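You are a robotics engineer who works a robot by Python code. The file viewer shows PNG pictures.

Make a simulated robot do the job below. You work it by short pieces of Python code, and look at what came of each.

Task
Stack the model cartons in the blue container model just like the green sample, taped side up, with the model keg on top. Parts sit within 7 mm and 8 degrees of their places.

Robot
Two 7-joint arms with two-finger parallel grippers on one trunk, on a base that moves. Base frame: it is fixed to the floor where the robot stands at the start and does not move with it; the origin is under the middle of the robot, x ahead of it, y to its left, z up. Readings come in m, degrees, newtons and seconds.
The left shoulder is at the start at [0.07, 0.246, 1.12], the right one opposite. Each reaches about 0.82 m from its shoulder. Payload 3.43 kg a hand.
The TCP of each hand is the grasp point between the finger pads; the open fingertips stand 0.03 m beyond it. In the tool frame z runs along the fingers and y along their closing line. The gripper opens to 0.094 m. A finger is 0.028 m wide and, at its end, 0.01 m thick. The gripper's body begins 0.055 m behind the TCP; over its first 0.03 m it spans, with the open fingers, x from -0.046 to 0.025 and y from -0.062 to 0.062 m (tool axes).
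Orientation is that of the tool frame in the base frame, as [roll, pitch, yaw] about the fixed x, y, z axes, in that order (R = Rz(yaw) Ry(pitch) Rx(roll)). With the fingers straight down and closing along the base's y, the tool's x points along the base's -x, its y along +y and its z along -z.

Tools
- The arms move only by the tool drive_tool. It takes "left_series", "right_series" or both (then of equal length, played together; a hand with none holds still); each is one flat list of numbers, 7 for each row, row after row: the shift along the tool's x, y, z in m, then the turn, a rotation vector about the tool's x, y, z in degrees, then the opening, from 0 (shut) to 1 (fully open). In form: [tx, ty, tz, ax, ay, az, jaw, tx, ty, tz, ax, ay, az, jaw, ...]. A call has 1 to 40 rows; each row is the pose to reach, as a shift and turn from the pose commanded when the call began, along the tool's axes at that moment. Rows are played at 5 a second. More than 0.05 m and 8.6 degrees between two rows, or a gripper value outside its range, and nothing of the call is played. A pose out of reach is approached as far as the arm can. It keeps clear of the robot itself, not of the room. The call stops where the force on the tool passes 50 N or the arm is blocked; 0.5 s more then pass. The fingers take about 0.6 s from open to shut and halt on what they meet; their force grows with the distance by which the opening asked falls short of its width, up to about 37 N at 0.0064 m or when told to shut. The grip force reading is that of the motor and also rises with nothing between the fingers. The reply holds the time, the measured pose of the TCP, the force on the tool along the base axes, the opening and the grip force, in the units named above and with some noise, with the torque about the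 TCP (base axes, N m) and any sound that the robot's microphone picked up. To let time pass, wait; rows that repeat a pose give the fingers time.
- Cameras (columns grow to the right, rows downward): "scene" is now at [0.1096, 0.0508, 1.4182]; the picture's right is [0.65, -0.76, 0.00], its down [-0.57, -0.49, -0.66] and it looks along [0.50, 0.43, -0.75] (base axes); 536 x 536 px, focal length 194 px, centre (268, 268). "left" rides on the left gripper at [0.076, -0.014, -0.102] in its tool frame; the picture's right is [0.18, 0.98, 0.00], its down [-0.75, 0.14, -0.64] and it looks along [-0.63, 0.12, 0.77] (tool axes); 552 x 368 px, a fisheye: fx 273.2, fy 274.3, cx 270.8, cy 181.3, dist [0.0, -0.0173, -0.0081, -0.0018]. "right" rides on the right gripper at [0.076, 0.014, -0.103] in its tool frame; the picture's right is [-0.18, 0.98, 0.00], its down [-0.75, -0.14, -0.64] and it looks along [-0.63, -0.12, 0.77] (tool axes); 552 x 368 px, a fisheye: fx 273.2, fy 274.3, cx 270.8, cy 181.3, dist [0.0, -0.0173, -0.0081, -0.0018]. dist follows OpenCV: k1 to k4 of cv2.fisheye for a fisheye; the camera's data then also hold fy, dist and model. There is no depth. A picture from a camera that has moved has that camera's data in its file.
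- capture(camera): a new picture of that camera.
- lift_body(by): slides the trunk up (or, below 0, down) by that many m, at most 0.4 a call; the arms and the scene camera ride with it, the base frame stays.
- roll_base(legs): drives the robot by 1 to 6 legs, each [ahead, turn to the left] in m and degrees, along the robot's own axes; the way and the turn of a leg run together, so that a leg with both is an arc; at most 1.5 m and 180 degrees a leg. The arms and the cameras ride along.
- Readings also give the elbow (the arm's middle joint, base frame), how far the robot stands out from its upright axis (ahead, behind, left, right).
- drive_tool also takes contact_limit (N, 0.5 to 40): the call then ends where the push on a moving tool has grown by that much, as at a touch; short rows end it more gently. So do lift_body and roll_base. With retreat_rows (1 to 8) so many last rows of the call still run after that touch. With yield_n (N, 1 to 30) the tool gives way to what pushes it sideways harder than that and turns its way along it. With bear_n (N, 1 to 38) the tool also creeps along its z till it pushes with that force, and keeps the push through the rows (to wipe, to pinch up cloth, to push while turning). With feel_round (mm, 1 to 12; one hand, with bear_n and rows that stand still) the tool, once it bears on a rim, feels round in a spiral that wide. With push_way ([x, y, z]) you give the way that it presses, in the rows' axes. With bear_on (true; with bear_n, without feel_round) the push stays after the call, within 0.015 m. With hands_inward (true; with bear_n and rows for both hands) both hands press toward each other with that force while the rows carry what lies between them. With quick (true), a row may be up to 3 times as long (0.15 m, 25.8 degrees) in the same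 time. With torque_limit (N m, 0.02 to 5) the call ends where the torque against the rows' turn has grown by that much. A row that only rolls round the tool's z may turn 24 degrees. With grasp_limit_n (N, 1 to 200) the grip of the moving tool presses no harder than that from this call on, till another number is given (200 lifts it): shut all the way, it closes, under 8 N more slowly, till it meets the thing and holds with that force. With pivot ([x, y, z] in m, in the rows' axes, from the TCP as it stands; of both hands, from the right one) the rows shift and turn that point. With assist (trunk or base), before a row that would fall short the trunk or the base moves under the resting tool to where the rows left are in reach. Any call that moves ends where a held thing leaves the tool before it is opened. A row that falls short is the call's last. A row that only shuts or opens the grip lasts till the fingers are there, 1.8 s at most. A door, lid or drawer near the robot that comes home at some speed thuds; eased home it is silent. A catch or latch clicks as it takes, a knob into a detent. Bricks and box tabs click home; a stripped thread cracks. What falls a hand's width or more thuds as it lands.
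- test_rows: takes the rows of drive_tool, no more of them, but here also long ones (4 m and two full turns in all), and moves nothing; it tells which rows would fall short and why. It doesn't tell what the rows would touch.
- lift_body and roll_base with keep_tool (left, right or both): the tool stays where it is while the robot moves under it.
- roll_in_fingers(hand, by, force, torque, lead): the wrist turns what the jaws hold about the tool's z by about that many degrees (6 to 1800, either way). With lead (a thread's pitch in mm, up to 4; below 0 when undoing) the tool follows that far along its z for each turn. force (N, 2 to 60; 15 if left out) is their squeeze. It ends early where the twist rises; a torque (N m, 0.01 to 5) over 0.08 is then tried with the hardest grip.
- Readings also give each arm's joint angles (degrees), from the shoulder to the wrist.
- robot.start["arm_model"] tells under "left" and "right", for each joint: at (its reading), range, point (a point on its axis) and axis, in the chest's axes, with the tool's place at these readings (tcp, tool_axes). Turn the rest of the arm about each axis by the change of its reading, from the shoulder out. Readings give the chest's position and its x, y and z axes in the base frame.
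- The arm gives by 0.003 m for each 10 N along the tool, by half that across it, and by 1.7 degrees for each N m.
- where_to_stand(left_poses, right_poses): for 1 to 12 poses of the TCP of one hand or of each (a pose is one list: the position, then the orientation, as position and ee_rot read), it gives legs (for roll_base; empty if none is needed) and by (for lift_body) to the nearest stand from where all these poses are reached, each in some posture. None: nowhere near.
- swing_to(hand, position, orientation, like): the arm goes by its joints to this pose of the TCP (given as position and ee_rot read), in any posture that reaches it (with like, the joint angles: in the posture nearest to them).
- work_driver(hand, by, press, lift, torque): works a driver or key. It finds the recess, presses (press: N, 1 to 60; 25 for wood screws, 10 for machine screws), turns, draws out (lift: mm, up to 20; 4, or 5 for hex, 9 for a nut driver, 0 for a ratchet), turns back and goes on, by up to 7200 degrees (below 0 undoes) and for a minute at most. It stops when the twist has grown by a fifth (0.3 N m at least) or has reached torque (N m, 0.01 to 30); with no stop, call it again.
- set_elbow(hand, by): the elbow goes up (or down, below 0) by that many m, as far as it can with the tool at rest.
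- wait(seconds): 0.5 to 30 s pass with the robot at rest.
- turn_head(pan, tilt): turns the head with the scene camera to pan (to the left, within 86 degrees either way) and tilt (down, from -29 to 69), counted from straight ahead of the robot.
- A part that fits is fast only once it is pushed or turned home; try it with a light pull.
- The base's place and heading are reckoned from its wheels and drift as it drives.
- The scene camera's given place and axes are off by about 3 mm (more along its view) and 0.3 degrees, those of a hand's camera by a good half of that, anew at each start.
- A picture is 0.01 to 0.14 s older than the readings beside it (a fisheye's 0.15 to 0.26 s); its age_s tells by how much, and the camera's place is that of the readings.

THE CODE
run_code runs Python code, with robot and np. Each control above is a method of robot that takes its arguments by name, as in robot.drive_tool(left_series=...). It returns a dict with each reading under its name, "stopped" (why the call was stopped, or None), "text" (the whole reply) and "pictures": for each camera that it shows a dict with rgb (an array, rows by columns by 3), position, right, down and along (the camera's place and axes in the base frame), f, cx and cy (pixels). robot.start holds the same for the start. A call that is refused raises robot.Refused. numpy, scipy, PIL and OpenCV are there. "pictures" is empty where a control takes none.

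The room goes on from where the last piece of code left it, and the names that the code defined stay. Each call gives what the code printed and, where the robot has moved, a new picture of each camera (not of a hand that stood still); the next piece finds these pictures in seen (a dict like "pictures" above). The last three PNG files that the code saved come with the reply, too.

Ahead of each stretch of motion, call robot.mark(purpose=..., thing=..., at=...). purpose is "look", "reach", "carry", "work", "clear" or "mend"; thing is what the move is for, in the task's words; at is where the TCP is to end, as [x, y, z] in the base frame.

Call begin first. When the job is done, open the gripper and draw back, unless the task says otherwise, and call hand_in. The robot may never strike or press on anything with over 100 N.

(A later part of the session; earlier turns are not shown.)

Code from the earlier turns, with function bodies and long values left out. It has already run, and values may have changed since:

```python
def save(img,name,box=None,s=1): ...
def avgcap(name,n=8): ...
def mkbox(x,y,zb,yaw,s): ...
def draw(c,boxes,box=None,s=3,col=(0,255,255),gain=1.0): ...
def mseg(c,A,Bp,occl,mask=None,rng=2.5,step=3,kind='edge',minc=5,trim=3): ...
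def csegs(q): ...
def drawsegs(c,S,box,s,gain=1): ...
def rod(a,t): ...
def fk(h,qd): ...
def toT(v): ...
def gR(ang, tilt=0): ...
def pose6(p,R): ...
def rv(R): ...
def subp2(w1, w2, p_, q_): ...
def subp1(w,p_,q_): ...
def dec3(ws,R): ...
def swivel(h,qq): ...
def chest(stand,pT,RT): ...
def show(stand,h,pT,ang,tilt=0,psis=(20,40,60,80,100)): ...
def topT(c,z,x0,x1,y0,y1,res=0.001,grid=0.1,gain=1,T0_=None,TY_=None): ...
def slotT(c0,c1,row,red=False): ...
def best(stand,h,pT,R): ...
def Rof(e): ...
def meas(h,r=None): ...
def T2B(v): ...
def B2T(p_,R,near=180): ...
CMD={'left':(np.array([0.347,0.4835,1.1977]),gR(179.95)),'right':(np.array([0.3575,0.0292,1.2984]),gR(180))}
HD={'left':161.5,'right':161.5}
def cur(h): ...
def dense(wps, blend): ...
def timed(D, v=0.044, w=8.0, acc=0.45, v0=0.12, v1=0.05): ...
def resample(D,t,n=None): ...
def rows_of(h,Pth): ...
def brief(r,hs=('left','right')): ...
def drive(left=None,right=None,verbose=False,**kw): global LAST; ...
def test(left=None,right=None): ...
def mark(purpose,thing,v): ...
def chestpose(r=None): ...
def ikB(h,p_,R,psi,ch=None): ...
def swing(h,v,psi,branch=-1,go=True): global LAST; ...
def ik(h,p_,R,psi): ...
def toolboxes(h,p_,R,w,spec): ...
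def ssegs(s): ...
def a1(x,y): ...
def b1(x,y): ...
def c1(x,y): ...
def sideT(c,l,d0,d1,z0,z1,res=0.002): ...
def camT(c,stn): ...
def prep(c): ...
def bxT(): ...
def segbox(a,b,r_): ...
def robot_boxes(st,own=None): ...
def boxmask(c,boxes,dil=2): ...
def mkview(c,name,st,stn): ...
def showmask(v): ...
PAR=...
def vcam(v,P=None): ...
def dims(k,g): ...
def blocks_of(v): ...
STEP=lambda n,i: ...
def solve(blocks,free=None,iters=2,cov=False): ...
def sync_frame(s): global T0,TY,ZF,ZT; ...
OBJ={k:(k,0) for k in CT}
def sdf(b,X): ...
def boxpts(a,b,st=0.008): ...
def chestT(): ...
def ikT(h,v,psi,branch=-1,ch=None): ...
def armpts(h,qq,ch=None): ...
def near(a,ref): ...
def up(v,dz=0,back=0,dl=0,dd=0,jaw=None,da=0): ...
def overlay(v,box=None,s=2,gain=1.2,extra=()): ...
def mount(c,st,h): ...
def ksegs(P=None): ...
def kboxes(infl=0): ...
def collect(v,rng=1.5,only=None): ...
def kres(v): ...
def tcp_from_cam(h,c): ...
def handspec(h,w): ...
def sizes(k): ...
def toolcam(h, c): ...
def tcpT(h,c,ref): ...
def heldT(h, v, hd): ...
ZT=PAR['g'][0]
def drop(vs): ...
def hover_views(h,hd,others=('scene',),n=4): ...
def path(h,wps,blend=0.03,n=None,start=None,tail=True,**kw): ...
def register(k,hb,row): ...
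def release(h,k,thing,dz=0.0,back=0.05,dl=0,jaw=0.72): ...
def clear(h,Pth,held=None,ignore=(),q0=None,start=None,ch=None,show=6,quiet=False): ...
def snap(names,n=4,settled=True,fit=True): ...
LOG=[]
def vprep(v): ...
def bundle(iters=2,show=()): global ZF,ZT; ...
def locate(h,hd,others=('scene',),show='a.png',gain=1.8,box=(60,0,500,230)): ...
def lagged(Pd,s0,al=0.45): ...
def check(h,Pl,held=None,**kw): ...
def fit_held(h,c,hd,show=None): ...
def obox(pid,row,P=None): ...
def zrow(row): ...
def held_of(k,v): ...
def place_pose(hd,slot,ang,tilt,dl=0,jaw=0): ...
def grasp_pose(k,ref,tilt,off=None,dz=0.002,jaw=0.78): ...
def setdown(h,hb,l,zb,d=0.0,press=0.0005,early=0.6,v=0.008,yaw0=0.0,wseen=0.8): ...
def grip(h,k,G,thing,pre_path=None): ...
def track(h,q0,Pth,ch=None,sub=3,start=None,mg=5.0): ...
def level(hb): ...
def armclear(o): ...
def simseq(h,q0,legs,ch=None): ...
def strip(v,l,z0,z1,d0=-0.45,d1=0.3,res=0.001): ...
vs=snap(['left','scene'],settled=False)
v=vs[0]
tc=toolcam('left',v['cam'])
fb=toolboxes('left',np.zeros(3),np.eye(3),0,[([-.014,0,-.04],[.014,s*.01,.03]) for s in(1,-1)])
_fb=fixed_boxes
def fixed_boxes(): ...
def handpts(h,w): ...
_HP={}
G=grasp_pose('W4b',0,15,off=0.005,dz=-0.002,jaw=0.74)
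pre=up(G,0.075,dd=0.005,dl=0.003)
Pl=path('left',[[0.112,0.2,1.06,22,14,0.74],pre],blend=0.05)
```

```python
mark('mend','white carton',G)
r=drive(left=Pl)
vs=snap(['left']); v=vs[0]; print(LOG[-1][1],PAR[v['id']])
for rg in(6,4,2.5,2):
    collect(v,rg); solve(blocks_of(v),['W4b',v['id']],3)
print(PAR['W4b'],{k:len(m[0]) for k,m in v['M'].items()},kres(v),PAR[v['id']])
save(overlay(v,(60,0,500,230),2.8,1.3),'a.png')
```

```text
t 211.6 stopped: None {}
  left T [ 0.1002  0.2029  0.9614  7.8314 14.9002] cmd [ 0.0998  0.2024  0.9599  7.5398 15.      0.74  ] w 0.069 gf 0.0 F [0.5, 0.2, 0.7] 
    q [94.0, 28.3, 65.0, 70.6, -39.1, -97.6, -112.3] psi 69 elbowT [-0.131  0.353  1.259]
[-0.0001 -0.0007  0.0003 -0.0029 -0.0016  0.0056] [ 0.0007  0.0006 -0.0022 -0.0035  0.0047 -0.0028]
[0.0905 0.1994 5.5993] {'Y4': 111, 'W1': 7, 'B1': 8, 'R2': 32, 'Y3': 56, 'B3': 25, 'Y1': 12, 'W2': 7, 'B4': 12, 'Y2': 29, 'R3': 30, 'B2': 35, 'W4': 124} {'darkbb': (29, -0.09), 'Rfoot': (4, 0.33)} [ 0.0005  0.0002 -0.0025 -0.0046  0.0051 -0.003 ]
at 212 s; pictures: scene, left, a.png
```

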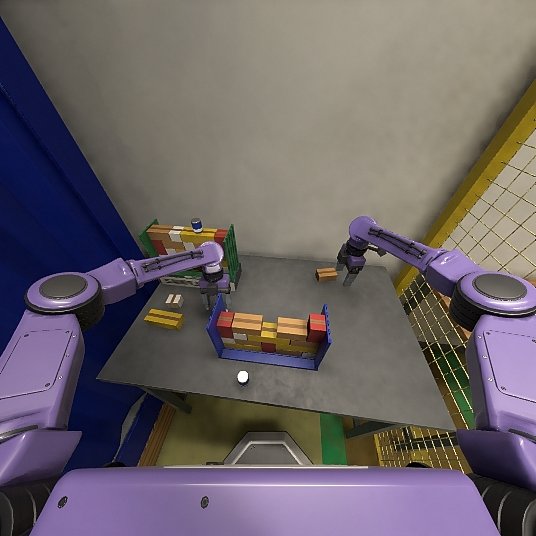

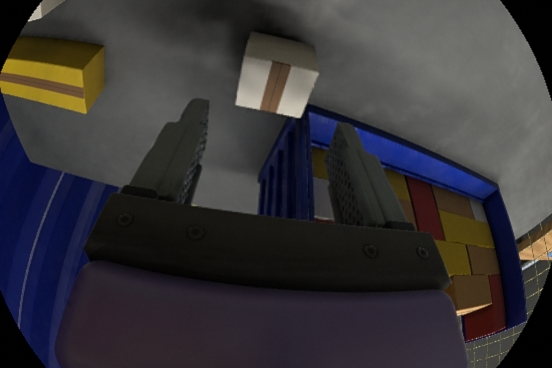

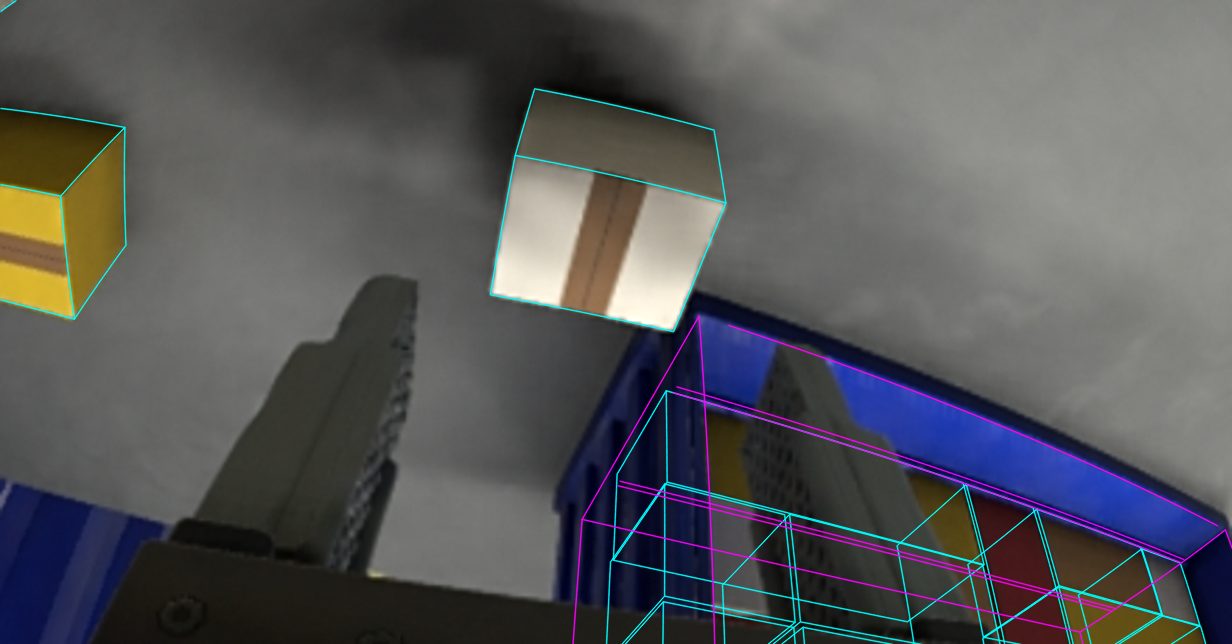

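```python
def grip(h,k,G,thing,pre_path=None,purpose='reach',force=33):
    Pl=path(h,[G],v=0.025,tail=False) if pre_path is None else pre_path
    Pl=np.r_[Pl,[up(G,jaw=0)]]; mark(purpose,thing,G); r=drive(**{h:Pl},grasp_limit_n=force)
    hd=held_of(k,G); c=avgcap(h,3); hd=fit_held(h,c,hd); del OBJ[k]; SEEN[h]=c; return hd
SEEN={}
G=grasp_pose('W4b',0,15,off=0.005,dz=-0.002,jaw=0.74); print(G)
clear('left',path('left',[G],v=0.025,tail=False))
hd=grip('left','W4',G,'white carton',purpose='mend')
Q=place_pose(hd,(3,4,4),90,15,dl=-0.0006); Hv=up(Q,0.052); print(Q)
Pl=path('left',[up(G,0.06,jaw=0,dd=0.006),up(G,0.235,jaw=0,dd=0.018,dl=-0.015,da=12),[0.075,0.05,1.12,68,15,0],up(Hv,0.04,dd=0.004,da=-2),Hv],blend=[0.02,0.07,0.05,0.03],v=0.036,acc=0.3)
q1=check('left',Pl,hd); t=test(left=Pl)
save(draw(SEEN['left'],[],(150,60,410,230),4.2,gain=2.2),'a.png')
```

```text
[ 0.0955  0.1999  0.8849  5.5993 15.      0.74  ]
 clear left (6 rows): finger-table 4.5@6, finger-W4 8.0@4, arm-wl 28.6@6, body-wl 10.4@6, body-swr 17.5@6, finger-floor 19.3@6
   joint margins [ 76  48  82  63 118  67  53] end q [  85   25   65   65  -46  -90 -119] psi 69
t 214.1 stopped: None {}
  left T [ 0.0957  0.1991  0.8858  5.9569 15.    ] cmd [ 0.0955  0.1999  0.8849  5.5993 15.      0.    ] w 0.0536 gf 31.7 F [-0.8, 0.6, 1.3] 
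    q [84.4, 24.8, 65.6, 63.8, -46.3, -90.7, -118.8] psi 70 elbowT [-0.131  0.336  1.213]
 held W4 shift mm [-1.7 -0.4 -0.6] rot deg [-0.09 -0.12  0.18] n 139 res 0.24
[ 0.0004  0.0059  1.0162 90.     15.      0.    ]
 clear left (21 rows): finger-table 9.0@0, arm-wl 30.3@0, body-wl 10.7@0, held-wl 11.5@0, held-floor 12.5@0, held-B5 13.4@21
   joint margins [ 43  42  80  36 118  55  53] end q [126  19  53 108 -37 -56 -18] psi 49
   with lag: finger-table 7.1@0, arm-wl 29.4@0, held-wl 10.2@9, body-wl 10.6@0, held-floor 12.3@0
test(21 rows): every row is in reach
at 214 s; pictures: scene, left, a.png
```

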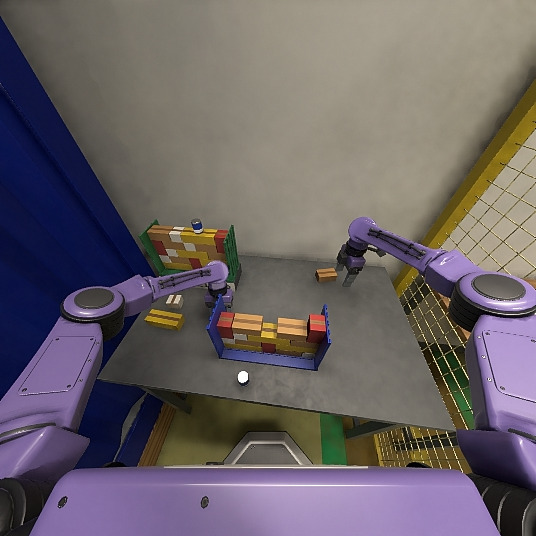

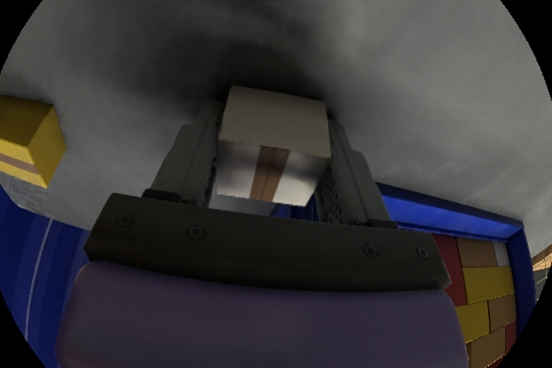

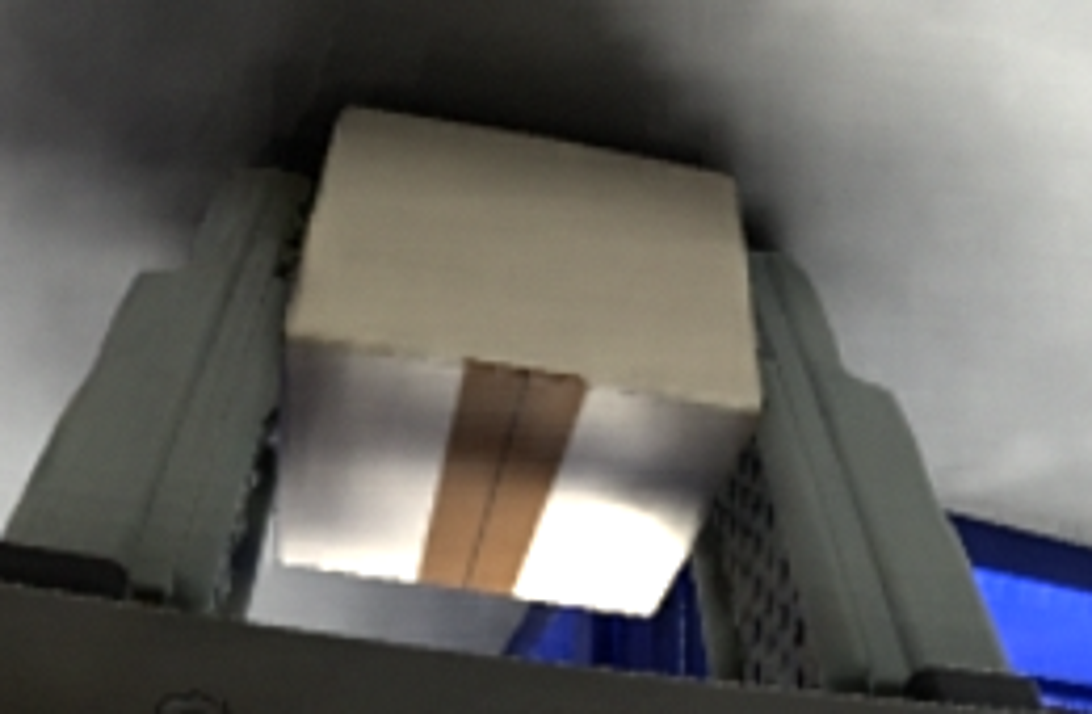

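```python
print(np.round(cur('left'),4), np.round(Q,4), np.round(Hv,4), len(Pl))
mark('carry','white carton',Q)
r=drive(left=Pl)
print(r['stopped'])
hd,hb,vs=locate('left',hd)
print(hd,hb)
```

```text
[ 0.0955  0.1999  0.8849  5.5993 15.      0.    ] [ 0.0004  0.0059  1.0162 90.     15.      0.    ] [ 0.0004  0.0059  1.0682 90.     15.      0.    ] 21
t 218.6 stopped: None {}
  left T [ 0.0014  0.006   1.0676 90.4609 15.1004] cmd [ 0.0004  0.0059  1.0682 90.     15.      0.    ] w 0.0534 gf 32.0 F [-0.3, -0.4, 0.1] 
    q [127.1, 18.7, 52.2, 108.3, -36.1, -54.7, -18.2] psi 48 elbowT [-0.162  0.305  1.406]
None
 held W4 shift mm [ 1.1 -0.4  2.2] rot deg [0.03 2.59 0.06] n 143 res 0.2
 seen [ 0.0016 -0.0011  1.05  ] bottom 1.0306 yaw 90.39 up [-0.24 -2.42] | by command [ 0.     -0.0001  1.0495] | n 178 res 0.14 sd [0.1 0.2 0.2]
('W4', array([-0.0009, -0.0004,  0.0197]), array([[ 0.9539,  0.001 , -0.3003],
       [ 0.0012, -1.    ,  0.0003],
       [-0.3003, -0.0006, -0.9539]])) {'c': array([ 0.0016, -0.0011,  1.05  ]), 'R': array([[-0.0068, -1.    , -0.0042],
       [ 0.9991, -0.0067, -0.0422],
       [ 0.0422, -0.0045,  0.9991]]), 's': array([0.0425, 0.0496, 0.0388]), 'pred': array([ 0.    , -0.0001,  1.0495])}
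at 219 s; pictures: scene, left, a.png
```

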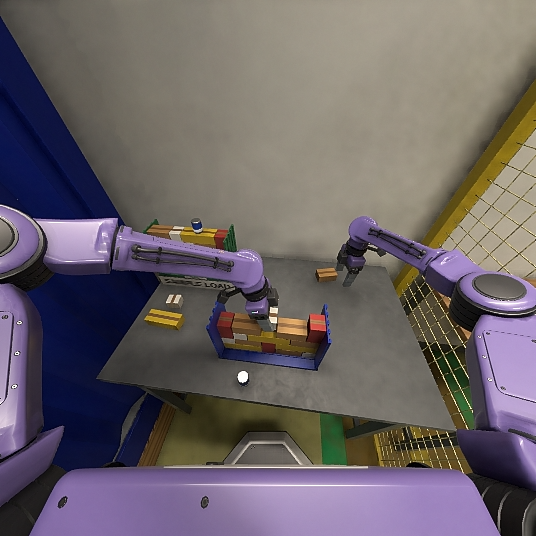

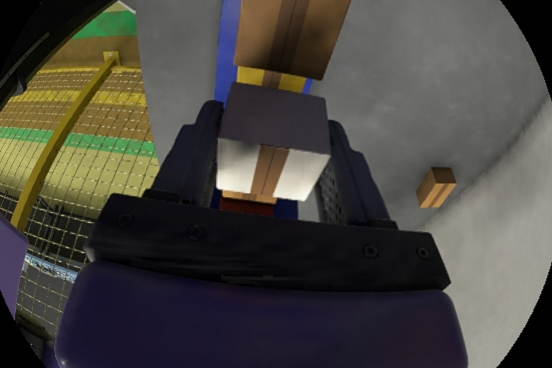

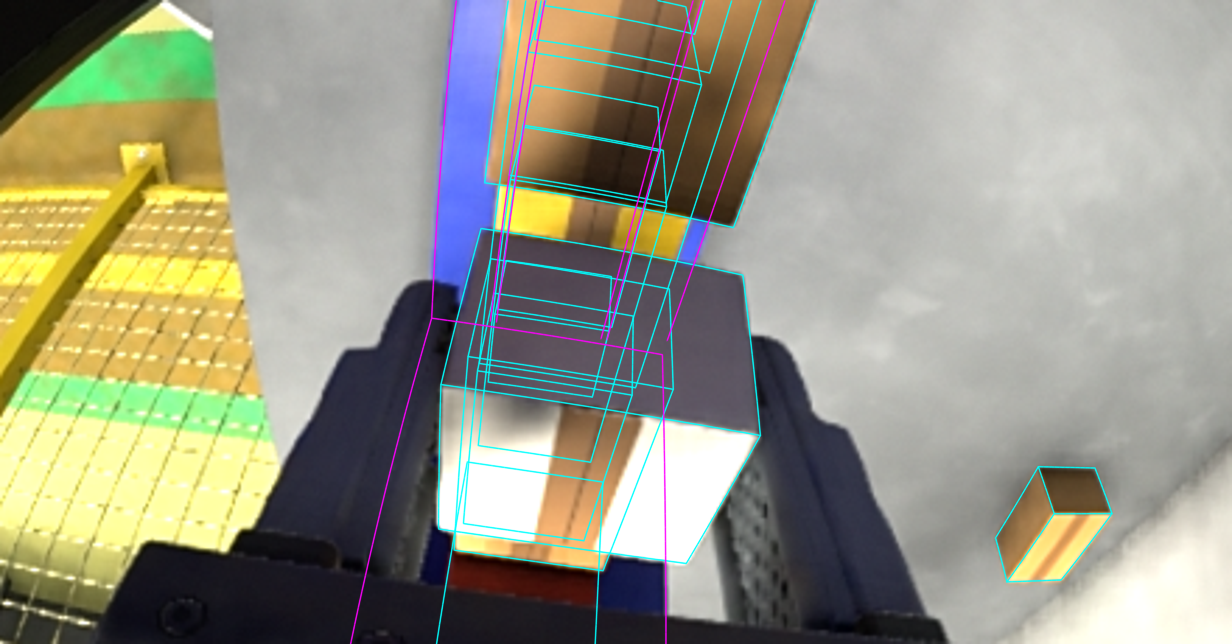

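```python
import inspect
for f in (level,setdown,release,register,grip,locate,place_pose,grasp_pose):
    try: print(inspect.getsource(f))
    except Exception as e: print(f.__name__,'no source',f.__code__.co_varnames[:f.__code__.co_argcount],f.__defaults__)
for k in ('B5p','B2p','R3p','Y2p'):
    print(k, PAR.get(k), OBJ.get(k))
```

```text
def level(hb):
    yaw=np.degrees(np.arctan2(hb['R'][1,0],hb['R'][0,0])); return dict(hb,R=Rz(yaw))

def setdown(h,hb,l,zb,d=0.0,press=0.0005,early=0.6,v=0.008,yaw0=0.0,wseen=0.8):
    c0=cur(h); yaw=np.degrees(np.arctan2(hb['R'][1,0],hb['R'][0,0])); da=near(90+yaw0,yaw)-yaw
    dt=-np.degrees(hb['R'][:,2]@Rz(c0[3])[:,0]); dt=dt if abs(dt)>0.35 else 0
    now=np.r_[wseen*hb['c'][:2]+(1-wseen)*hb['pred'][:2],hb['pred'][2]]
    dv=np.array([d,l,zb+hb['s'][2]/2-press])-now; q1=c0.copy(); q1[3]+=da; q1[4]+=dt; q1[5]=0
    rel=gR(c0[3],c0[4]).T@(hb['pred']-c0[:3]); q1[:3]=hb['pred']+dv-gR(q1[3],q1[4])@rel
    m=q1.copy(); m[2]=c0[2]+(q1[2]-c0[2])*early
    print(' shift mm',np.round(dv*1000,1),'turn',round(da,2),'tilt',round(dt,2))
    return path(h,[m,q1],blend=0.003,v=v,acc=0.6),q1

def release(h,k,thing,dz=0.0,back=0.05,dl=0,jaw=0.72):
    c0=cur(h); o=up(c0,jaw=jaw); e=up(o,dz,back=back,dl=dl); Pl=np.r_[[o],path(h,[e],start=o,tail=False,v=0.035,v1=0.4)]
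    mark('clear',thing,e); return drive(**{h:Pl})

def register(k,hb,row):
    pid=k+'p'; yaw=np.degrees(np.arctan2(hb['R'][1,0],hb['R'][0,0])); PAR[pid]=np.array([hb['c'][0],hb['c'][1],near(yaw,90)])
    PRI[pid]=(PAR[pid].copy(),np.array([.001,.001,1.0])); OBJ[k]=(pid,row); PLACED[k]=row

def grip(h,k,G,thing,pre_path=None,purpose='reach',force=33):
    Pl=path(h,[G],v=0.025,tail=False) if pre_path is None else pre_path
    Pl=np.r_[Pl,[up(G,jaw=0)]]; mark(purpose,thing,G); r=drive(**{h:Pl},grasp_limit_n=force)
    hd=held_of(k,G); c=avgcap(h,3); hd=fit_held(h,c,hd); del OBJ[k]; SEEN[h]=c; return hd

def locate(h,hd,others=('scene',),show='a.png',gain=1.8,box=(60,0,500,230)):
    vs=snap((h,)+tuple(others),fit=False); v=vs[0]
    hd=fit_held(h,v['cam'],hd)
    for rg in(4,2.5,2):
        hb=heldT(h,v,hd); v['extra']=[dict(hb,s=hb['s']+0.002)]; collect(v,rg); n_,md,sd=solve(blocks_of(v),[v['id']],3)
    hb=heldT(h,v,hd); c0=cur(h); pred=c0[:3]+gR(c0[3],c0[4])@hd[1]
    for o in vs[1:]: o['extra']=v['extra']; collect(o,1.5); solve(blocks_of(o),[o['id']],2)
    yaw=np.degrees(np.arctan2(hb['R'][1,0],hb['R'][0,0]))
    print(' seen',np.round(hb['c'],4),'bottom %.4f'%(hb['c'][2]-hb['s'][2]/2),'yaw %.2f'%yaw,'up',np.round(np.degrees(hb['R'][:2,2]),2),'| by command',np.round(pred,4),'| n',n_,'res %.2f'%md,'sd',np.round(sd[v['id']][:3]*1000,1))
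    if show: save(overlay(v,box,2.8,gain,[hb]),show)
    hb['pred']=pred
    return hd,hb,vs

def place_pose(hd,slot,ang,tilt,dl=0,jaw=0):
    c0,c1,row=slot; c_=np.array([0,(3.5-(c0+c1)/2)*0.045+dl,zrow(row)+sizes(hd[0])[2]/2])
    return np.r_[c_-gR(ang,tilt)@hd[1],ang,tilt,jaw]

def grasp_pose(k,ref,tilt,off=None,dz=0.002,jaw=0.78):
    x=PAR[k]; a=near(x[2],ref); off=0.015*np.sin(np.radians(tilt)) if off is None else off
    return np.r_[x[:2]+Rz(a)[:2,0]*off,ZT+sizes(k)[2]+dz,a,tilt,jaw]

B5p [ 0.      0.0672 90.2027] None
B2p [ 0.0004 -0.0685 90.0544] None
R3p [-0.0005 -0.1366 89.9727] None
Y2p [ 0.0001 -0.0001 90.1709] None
at 219 s; pictures: none, as the robot has not moved
```

```python
from scipy.spatial.transform import Rotation as _Ro
Rl=level(hb)['R']; rv=_Ro.from_matrix(hb['R']@Rl.T).as_rotvec()
hbm=dict(hb,R=_Ro.from_rotvec(rv*0.7).as_matrix()@Rl)
Pl,Q=setdown('left',hbm,-0.0004,zrow(4),press=0.0006,early=0.12,v=0.013,wseen=0.7)
print(np.round(Pl,4))
mark('carry','white carton',Q)
r=drive(left=Pl,contact_limit=9)
hd,hb,vs=locate('left',hd)
```

```text
shift mm [ -1.2   0.4 -50.2] turn -0.39 tilt 1.69
[[-0.0004  0.0066  1.0634 89.7029 16.2886  0.    ]
 [-0.0007  0.0068  1.0521 89.6095 16.6939  0.    ]
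 [-0.0007  0.0068  1.0398 89.6095 16.6939  0.    ]
 [-0.0007  0.0068  1.0285 89.6095 16.6939  0.    ]
 [-0.0007  0.0068  1.0211 89.6095 16.6939  0.    ]
 [-0.0007  0.0068  1.0183 89.6095 16.6939  0.    ]
 [-0.0007  0.0068  1.0179 89.6095 16.6939  0.    ]]
Traceback (most recent call last):
  File "code117", line 7, in <module>
    r=drive(left=Pl,contact_limit=9)
  File "code12", line 53, in drive
    r=robot.drive_tool(**{h+'_series':rows_of(h,x) for h,x in Ps.items()},**kw); LAST={**LAST,**r}
                                      ~~~~~~~^^^^^
  File "code12", line 41, in rows_of
    p_,R=T2B(v); out+=list(R0_.T@(p_-p0))+list(np.degrees(rv(R0_.T@R)))+[float(np.clip(v[5],0,1))]
                                                          ~~^^^^^^^^^
TypeError: 'numpy.ndarray' object is not callable
at 219 s; pictures: none, as the robot has not moved
```

```python
def rv(R): return _Ro.from_matrix(R).as_rotvec()
rows=np.array(rows_of('left',Pl)).reshape(-1,7); print(np.round(rows,4))
assert np.abs(rows[:,3:6]).max()<3 and np.abs(rows[:,:3]).max()<0.055
mark('carry','white carton',Q)
r=drive(left=Pl,contact_limit=9)
hd,hb,vs=locate('left',hd)
```

```text
[[ 0.0019 -0.0008  0.0045  0.0801 -1.2886  0.2861  0.    ]
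 [ 0.0051 -0.0011  0.0153  0.1066 -1.6939  0.3757  0.    ]
 [ 0.0083 -0.0011  0.0272  0.1066 -1.6939  0.3757  0.    ]
 [ 0.0112 -0.0011  0.0382  0.1066 -1.6939  0.3757  0.    ]
 [ 0.0131 -0.0011  0.0453  0.1066 -1.6939  0.3757  0.    ]
 [ 0.0138 -0.0011  0.048   0.1066 -1.6939  0.3757  0.    ]
 [ 0.0139 -0.0011  0.0484  0.1066 -1.6939  0.3757  0.    ]]
t 221.2 stopped: None {}
  left T [ 0.0002  0.0065  1.0202 89.7403 16.7002] cmd [-0.0007  0.0068  1.0179 89.6095 16.6939  0.    ] w 0.0534 gf 31.4 F [0.5, -0.8, 1.4] 
    q [122.1, 17.3, 48.8, 108.3, -42.3, -46.6, -20.7] psi 48 elbowT [-0.143  0.305  1.385]
 held W4 shift mm [-0.5 -0.3  0.5] rot deg [ 0.02  0.21 -0.01] n 93 res 0.19
 seen [ 0.0003 -0.001   1.0002] bottom 0.9808 yaw 89.93 up [-0.24 -1.01] | by command [-0.001  -0.0003  0.9989] | n 141 res 0.12 sd [0.1 0.1 0.2]
at 221 s; pictures: scene, left, a.png
```

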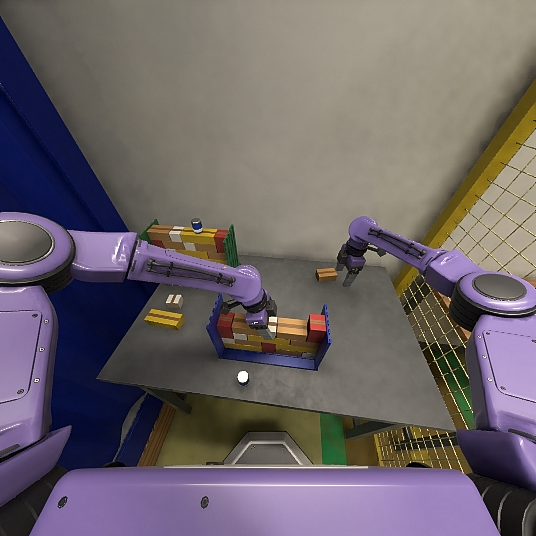

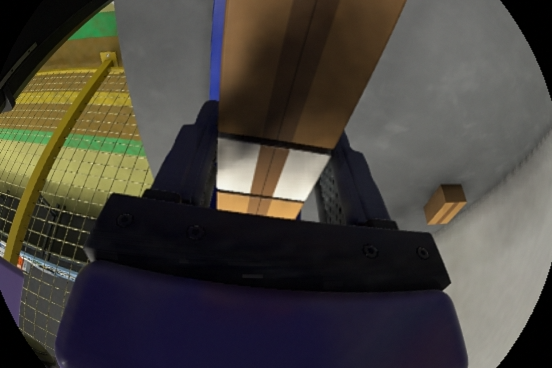

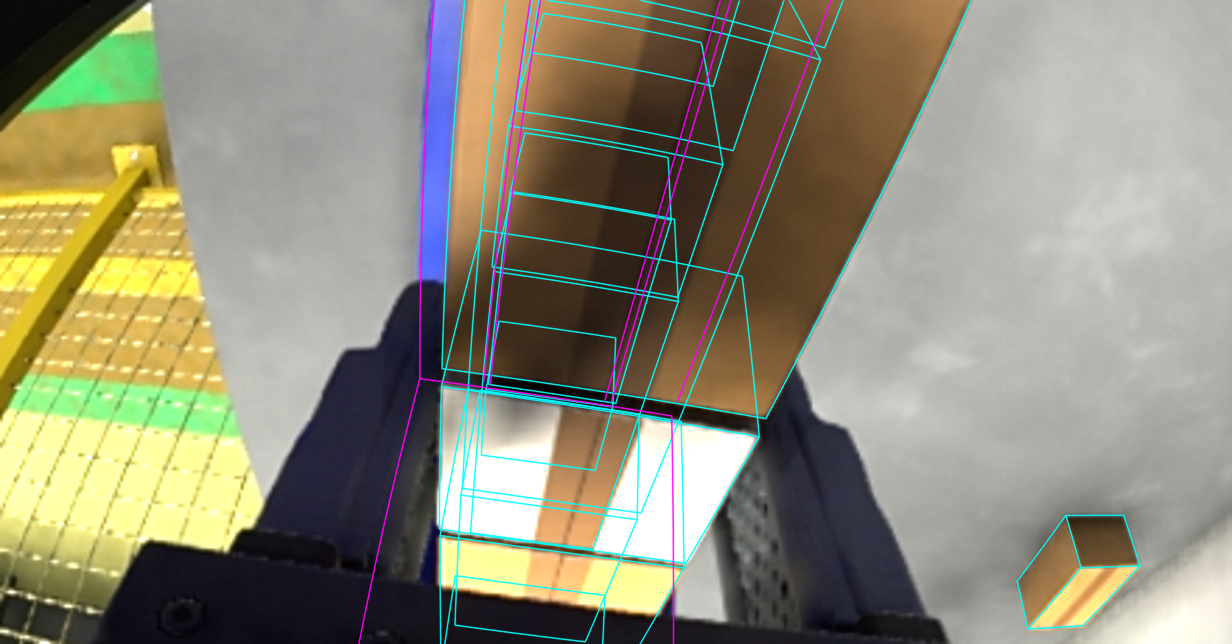

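```python
register('W4',hb,4)
r=release('left','W4','white carton',back=0.05)
print(OBJ)
for k in ('Y4','W5','B6'): print(k,np.round(PAR[k],4))
```

```text
t 222.8 stopped: None {}
  left T [ 0.0006  0.021   1.0648 89.7695 16.8004] cmd [-0.0006  0.0212  1.0658 89.6095 16.6939  0.72  ] w 0.0675 gf 0.1 F [-0.5, -0.6, 0.4] 
    q [126.6, 22.5, 51.3, 110.4, -37.5, -53.4, -20.8] psi 50 elbowT [-0.165  0.325  1.399]
{'W5': ('W5', 0), 'Y4': ('Y4', 0), 'B6': ('B6', 0), 'W1': ('W1p', 1), 'B1': ('B1p', 1), 'R2': ('R2p', 1), 'Y3': ('Y3p', 2), 'B3': ('B3p', 3), 'Y1': ('Y1p', 1), 'W2': ('W2p', 2), 'B4': ('B4p', 2), 'R1': ('R1p', 3), 'W3': ('W3p', 3), 'Y2': ('Y2p', 3), 'B5': ('B5p', 4), 'R3': ('R3p', 4), 'B2': ('B2p', 4), 'W4': ('W4p', 4)}
Y4 [ 0.0507  0.418  86.0027]
W5 [0.1374 0.4181 5.5208]
B6 [  0.3726  -0.2323 104.1747]
at 223 s; pictures: scene, left
```

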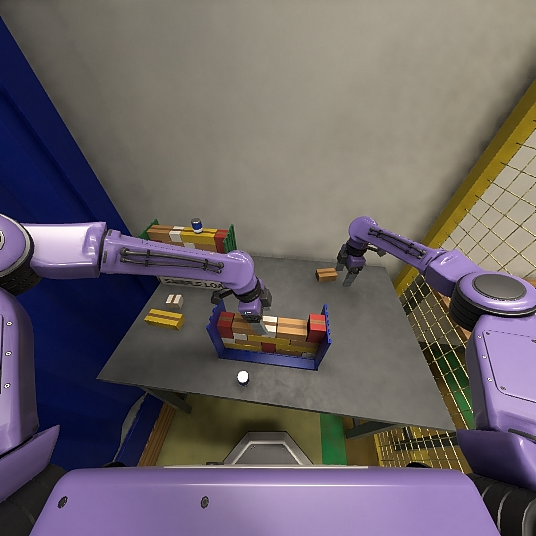

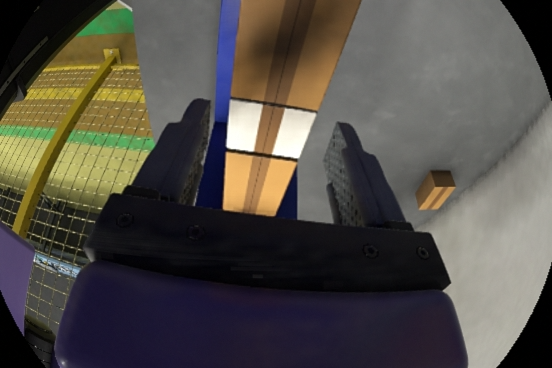

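```python
vs=snap(('left','scene'))
print({k:(np.round(b['c'],3),np.round(b['s'],3)) for k,b in fixed_boxes().items()})
c0=cur('left')
for tilt in (0,-8,8):
    G=grasp_pose('Y4',86,tilt,dz=-0.002,jaw=0.76); P1=up(G,back=0.045)
    Pl=path('left',[np.r_[0.0,0.06,1.135,89,12,0.76],np.r_[0.02,0.24,1.135,88,5,0.76],up(G,back=0.13),P1],blend=0.05)
    print(tilt,np.round(G,4)); q=check('left',np.r_[Pl,[G]]); 
    X,rr=armpts('left',q,None); print('  max l',np.round((X[:,1]+rr).max(),3))
    test(left=np.r_[Pl,[G]])
```

```text
{'floor': (array([0.   , 0.   , 0.854]), array([0.335, 0.119, 0.012])), 'wl': (array([0.   , 0.164, 0.963]), array([0.012, 0.119, 0.205])), 'wr': (array([-0.   , -0.164,  0.963]), array([0.012, 0.119, 0.205])), 'railf': (array([-0.028,  0.   ,  0.862]), array([0.003, 0.317, 0.003])), 'railb': (array([0.028, 0.   , 0.862]), array([0.003, 0.317, 0.003])), 'table': (array([0.2  , 0.   , 0.833]), array([0.74, 1.09, 0.03])), 'sample': (array([0.302, 0.354, 0.887]), array([0.14 , 0.352, 0.078])), 'skeg': (array([0.302, 0.31 , 1.148]), array([0.04 , 0.04 , 0.055])), 'curtain': (array([-0.3 ,  0.65,  1.  ]), array([2. , 0.1, 2. ])), 'fence': (array([-0.3 , -0.69,  1.  ]), array([2. , 0.1, 2. ])), 'keg': (array([-0.118,  0.067,  0.872]), array([0.034, 0.034, 0.046])), 'sload': (array([0.303, 0.354, 1.022]), array([0.052, 0.32 , 0.205])), 'swr': (array([0.303, 0.189, 1.025]), array([0.124, 0.016, 0.21 ])), 'swl': (array([0.303, 0.519, 1.025]), array([0.124, 0.016, 0.21 ]))}
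0 [ 0.0507  0.418   0.8849 86.0027  0.      0.76  ]
 clear left (17 rows): finger-table 6.8@17, finger-Y4 9.0@17, finger-W5 10.1@17, finger-B5 22.2@0, finger-W4 23.7@0, finger-wl 38.2@4
   joint margins [ 30  46  95  33 110  79 106] end q [105  51  37  81 -54 -60 -66] psi 52
   with lag: finger-Y4 9.0@18, finger-W5 10.1@18, finger-table 12.8@18, finger-B5 19.7@0, finger-W4 20.7@0
  max l 0.507
test(17 rows): every row is in reach
-8 [ 0.0506  0.4159  0.8849 86.0027 -8.      0.76  ]
 clear left (17 rows): finger-table 5.3@17, finger-Y4 9.0@17, finger-W5 10.2@17, finger-B5 22.0@0, finger-W4 23.5@0, finger-wl 38.3@5
   joint margins [ 30  46  95  33 100  80 117] end q [107  48  34  85 -64 -60 -55] psi 49
   with lag: finger-Y4 9.0@18, finger-W5 10.3@18, finger-table 11.3@18, finger-B5 19.5@0, finger-W4 20.6@0
  max l 0.499
test(17 rows): every row is in reach
8 [ 0.0509  0.42    0.8849 86.0027  8.      0.76  ]
 clear left (18 rows): finger-table 5.3@18, finger-Y4 9.0@18, finger-W5 9.8@18, finger-B5 21.8@0, finger-W4 23.2@0, finger-wl 38.2@5
   joint margins [ 30  46  95  33 121  79  95] end q [102  53  40  76 -43 -62 -77] psi 53
   with lag: finger-Y4 9.0@18, finger-W5 9.7@18, finger-table 11.3@19, finger-B5 19.4@0, finger-W4 20.5@0
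  max l 0.512
test(18 rows): every row is in reach
at 223 s; pictures: scene
```

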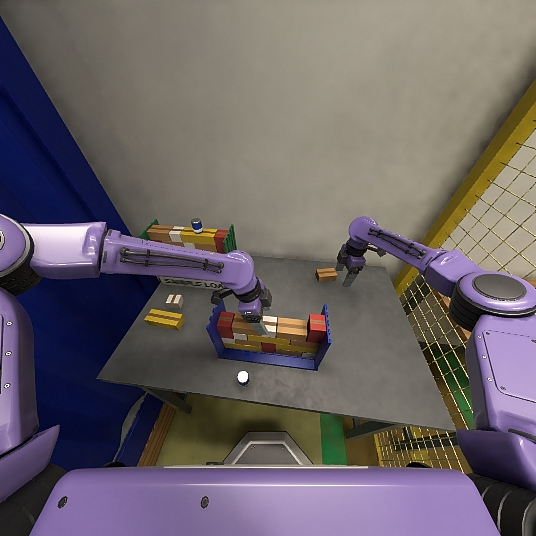

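```python
G=grasp_pose('Y4',86,0,dz=-0.002,jaw=0.76); P1=up(G,back=0.045)
Pl=path('left',[np.r_[0.0,0.06,1.135,89,12,0.76],np.r_[0.02,0.24,1.135,88,5,0.76],up(G,back=0.13),P1],blend=0.05)
mark('reach','yellow carton',G)
r=drive(left=Pl)
vs=snap(('left','scene'))
bundle(show=['Y4','W5','W4p','B6'])
save(overlay(vs[0],(0,0,552,368),2.0,1.6),'a.png')
```

```text
t 226.4 stopped: None {}
  left T [ 0.0511  0.4177  0.9302 86.2823 -0.1   ] cmd [ 0.0507  0.418   0.9299 86.0027  0.      0.76  ] w 0.0715 gf 0.0 F [-0.1, 0.3, 0.1] 
    q [112.5, 53.7, 35.4, 85.5, -53.3, -65.7, -63.0] psi 55 elbowT [-0.23   0.452  1.298]
bundle 29818 0.141 [0.8478 0.0425 0.0877 0.1327 0.0496 0.0388 0.079  0.04  ] [0.3168 0.1188 0.8601 1.0649 0.0559 0.1189 0.003  0.0033] 27s
  Y4 [ 0.0508  0.4177 85.9101]
  W5 [0.1375 0.4179 5.3672]
  W4p [ 0.0004 -0.0012 90.356 ]
  B6 [  0.3725  -0.2323 104.1637]
at 226 s; pictures: scene, left, a.png
```

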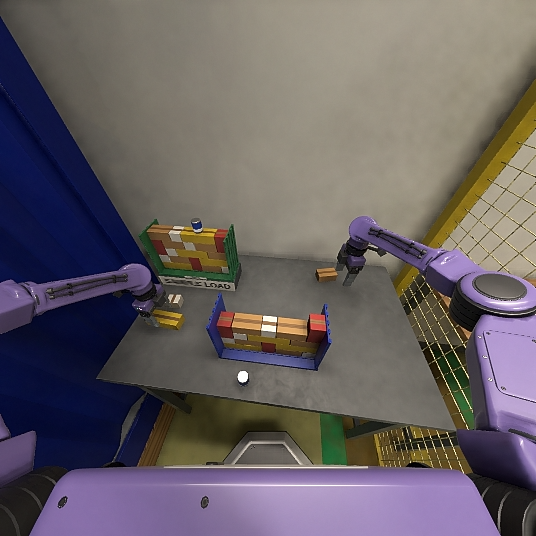

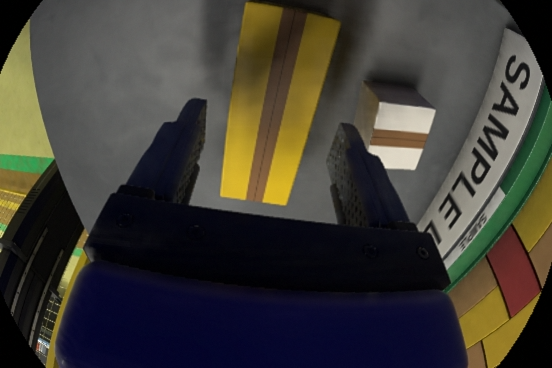

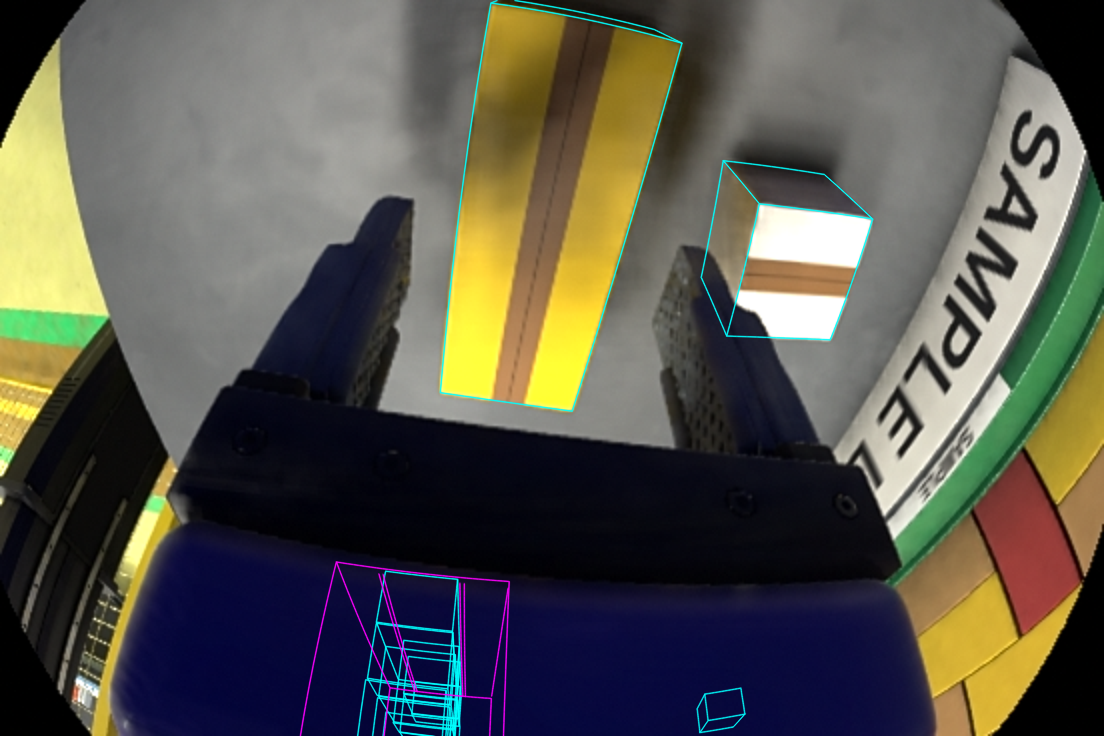

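```python
G=grasp_pose('Y4',86,0,dz=-0.002,jaw=0.76)
hd=grip('left','Y4',G,'yellow carton')
print(hd)
Q=place_pose(hd,(3,6,5),90,0); Hv=up(Q,0.013,dl=0.004); c0=cur('left')
Pl=path('left',[up(c0,0.10),np.r_[0.02,0.30,1.145,88,0,0],np.r_[0.0,0.06,1.14,90,0,0],up(Hv,0.03,dl=0.01),Hv],blend=0.045,v=0.036,acc=0.3)
print(np.round(Q,4)); check('left',Pl,hd); test(left=Pl)
```

```text
t 228.7 stopped: None {}
  left T [ 0.0512  0.4185  0.8845 86.27    0.    ] cmd [ 0.0508  0.4177  0.8846 85.9101  0.      0.    ] w 0.0537 gf 31.5 F [-0.6, -0.8, 1.5] 
    q [105.3, 50.8, 35.6, 81.2, -54.0, -59.2, -66.3] psi 51 elbowT [-0.216  0.442  1.277]
 held Y4 shift mm [-1.2 -0.3 -1.5] rot deg [-0.01 -0.36  0.23] n 101 res 0.34
('Y4', array([-0.0012, -0.0003,  0.0159]), array([[ 1.    ,  0.004 ,  0.0063],
       [ 0.004 , -1.    , -0.0002],
       [ 0.0063,  0.0003, -1.    ]]))
[ 0.0003 -0.0438  1.0555 90.      0.      0.    ]
 clear left (24 rows): held-R3 7.8@24, finger-table 11.4@0, held-B5 13.8@24, held-W4 13.8@24, held-B2 14.1@24, finger-W5 19.0@0
   joint margins [ 25  23  93  33 110  75 106] end q [130   0  53  97 -28 -68  -8] psi 38
   with lag: held-R3 8.0@25, finger-table 9.5@0, held-B5 14.2@25, held-W4 14.3@25, held-B2 14.5@25
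test(24 rows): every row is in reach
at 229 s; pictures: scene, left
```

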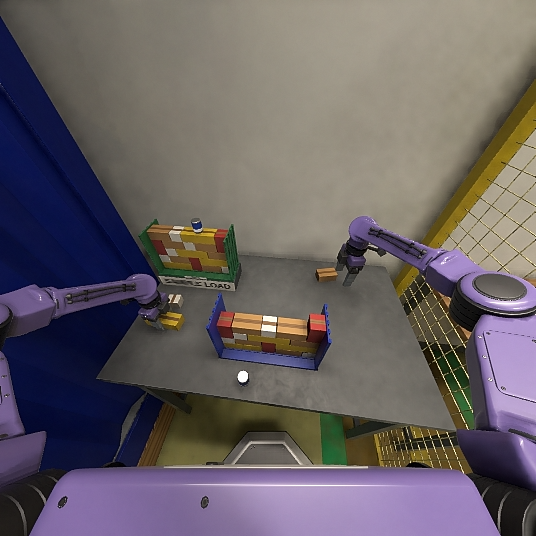

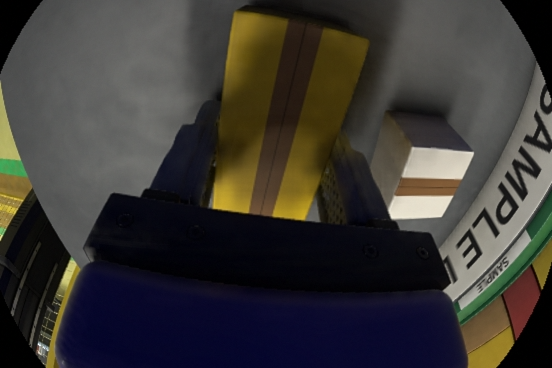

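```python
mark('carry','yellow carton',Q)
r=drive(left=Pl)
hd,hb,vs=locate('left',hd)
```

```text
t 233.8 stopped: None {}
  left T [ 0.0019 -0.0403  1.0702 90.1697 -0.2   ] cmd [ 0.0003 -0.0398  1.0685 90.      0.      0.    ] w 0.0538 gf 31.1 F [0.0, 0.2, -0.4] 
    q [129.1, 0.2, 53.8, 96.6, -28.9, -68.5, -7.1] psi 39 elbowT [-0.15   0.214  1.418]
 held Y4 shift mm [ 0.1 -0.2  0.5] rot deg [0.01 0.66 0.16] n 100 res 0.16
 seen [ 0.0013 -0.0407  1.0536] bottom 1.0342 yaw 90.06 up [ 0.01 -0.37] | by command [ 0.0001 -0.0409  1.0521] | n 81 res 0.14 sd [0.3 0.5 0.4]
at 234 s; pictures: scene, left, a.png
```

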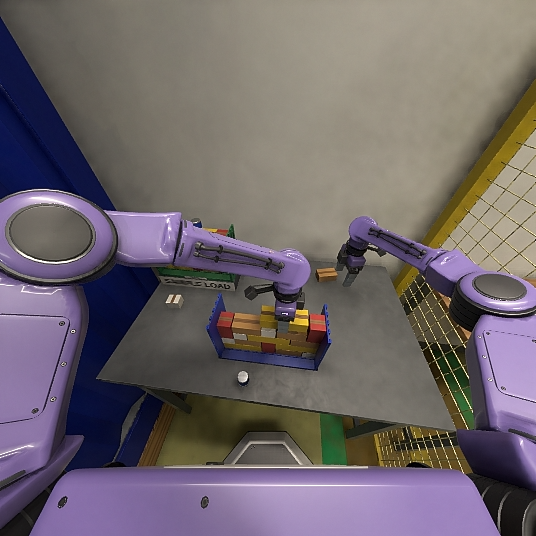

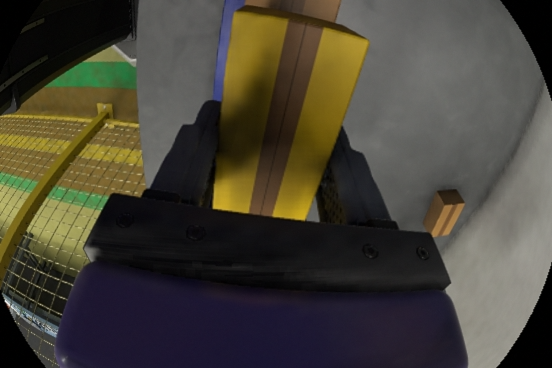

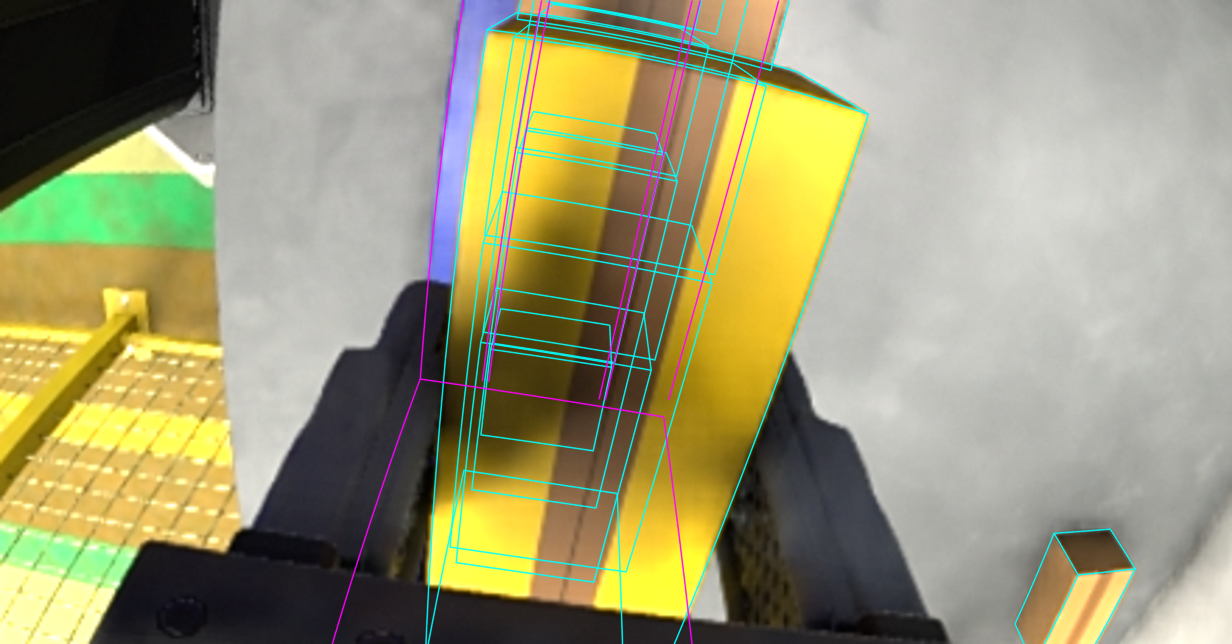

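```python
Pl,Q=setdown('left',level(hb),-0.0452,zrow(5),press=0.0008,wseen=0.7)
mark('carry','yellow carton',Q)
r=drive(left=Pl,contact_limit=9)
hd,hb,vs=locate('left',hd)
```

```text
shift mm [ -1.   -4.5 -13.3] turn -0.06 tilt 0
t 235.2 stopped: None {}
  left T [ 0.0005 -0.0448  1.0551 90.1697 -0.1   ] cmd [-0.0007 -0.0442  1.0553 89.9386  0.      0.    ] w 0.0538 gf 31.2 F [0.8, 0.1, -0.6] 
    q [128.0, -1.2, 53.1, 96.4, -30.2, -66.4, -7.0] psi 38 elbowT [-0.141  0.207  1.413]
 held Y4 shift mm [-0.  -0.3 -0.2] rot deg [ 0.01 -0.11  0.16] n 96 res 0.2
 seen [ 0.0006 -0.0445  1.0394] bottom 1.0199 yaw 89.89 up [-0.13 -0.27] | by command [-0.0009 -0.0454  1.039 ] | n 102 res 0.16 sd [0.2 0.3 0.2]
at 235 s; pictures: scene, left, a.png
```

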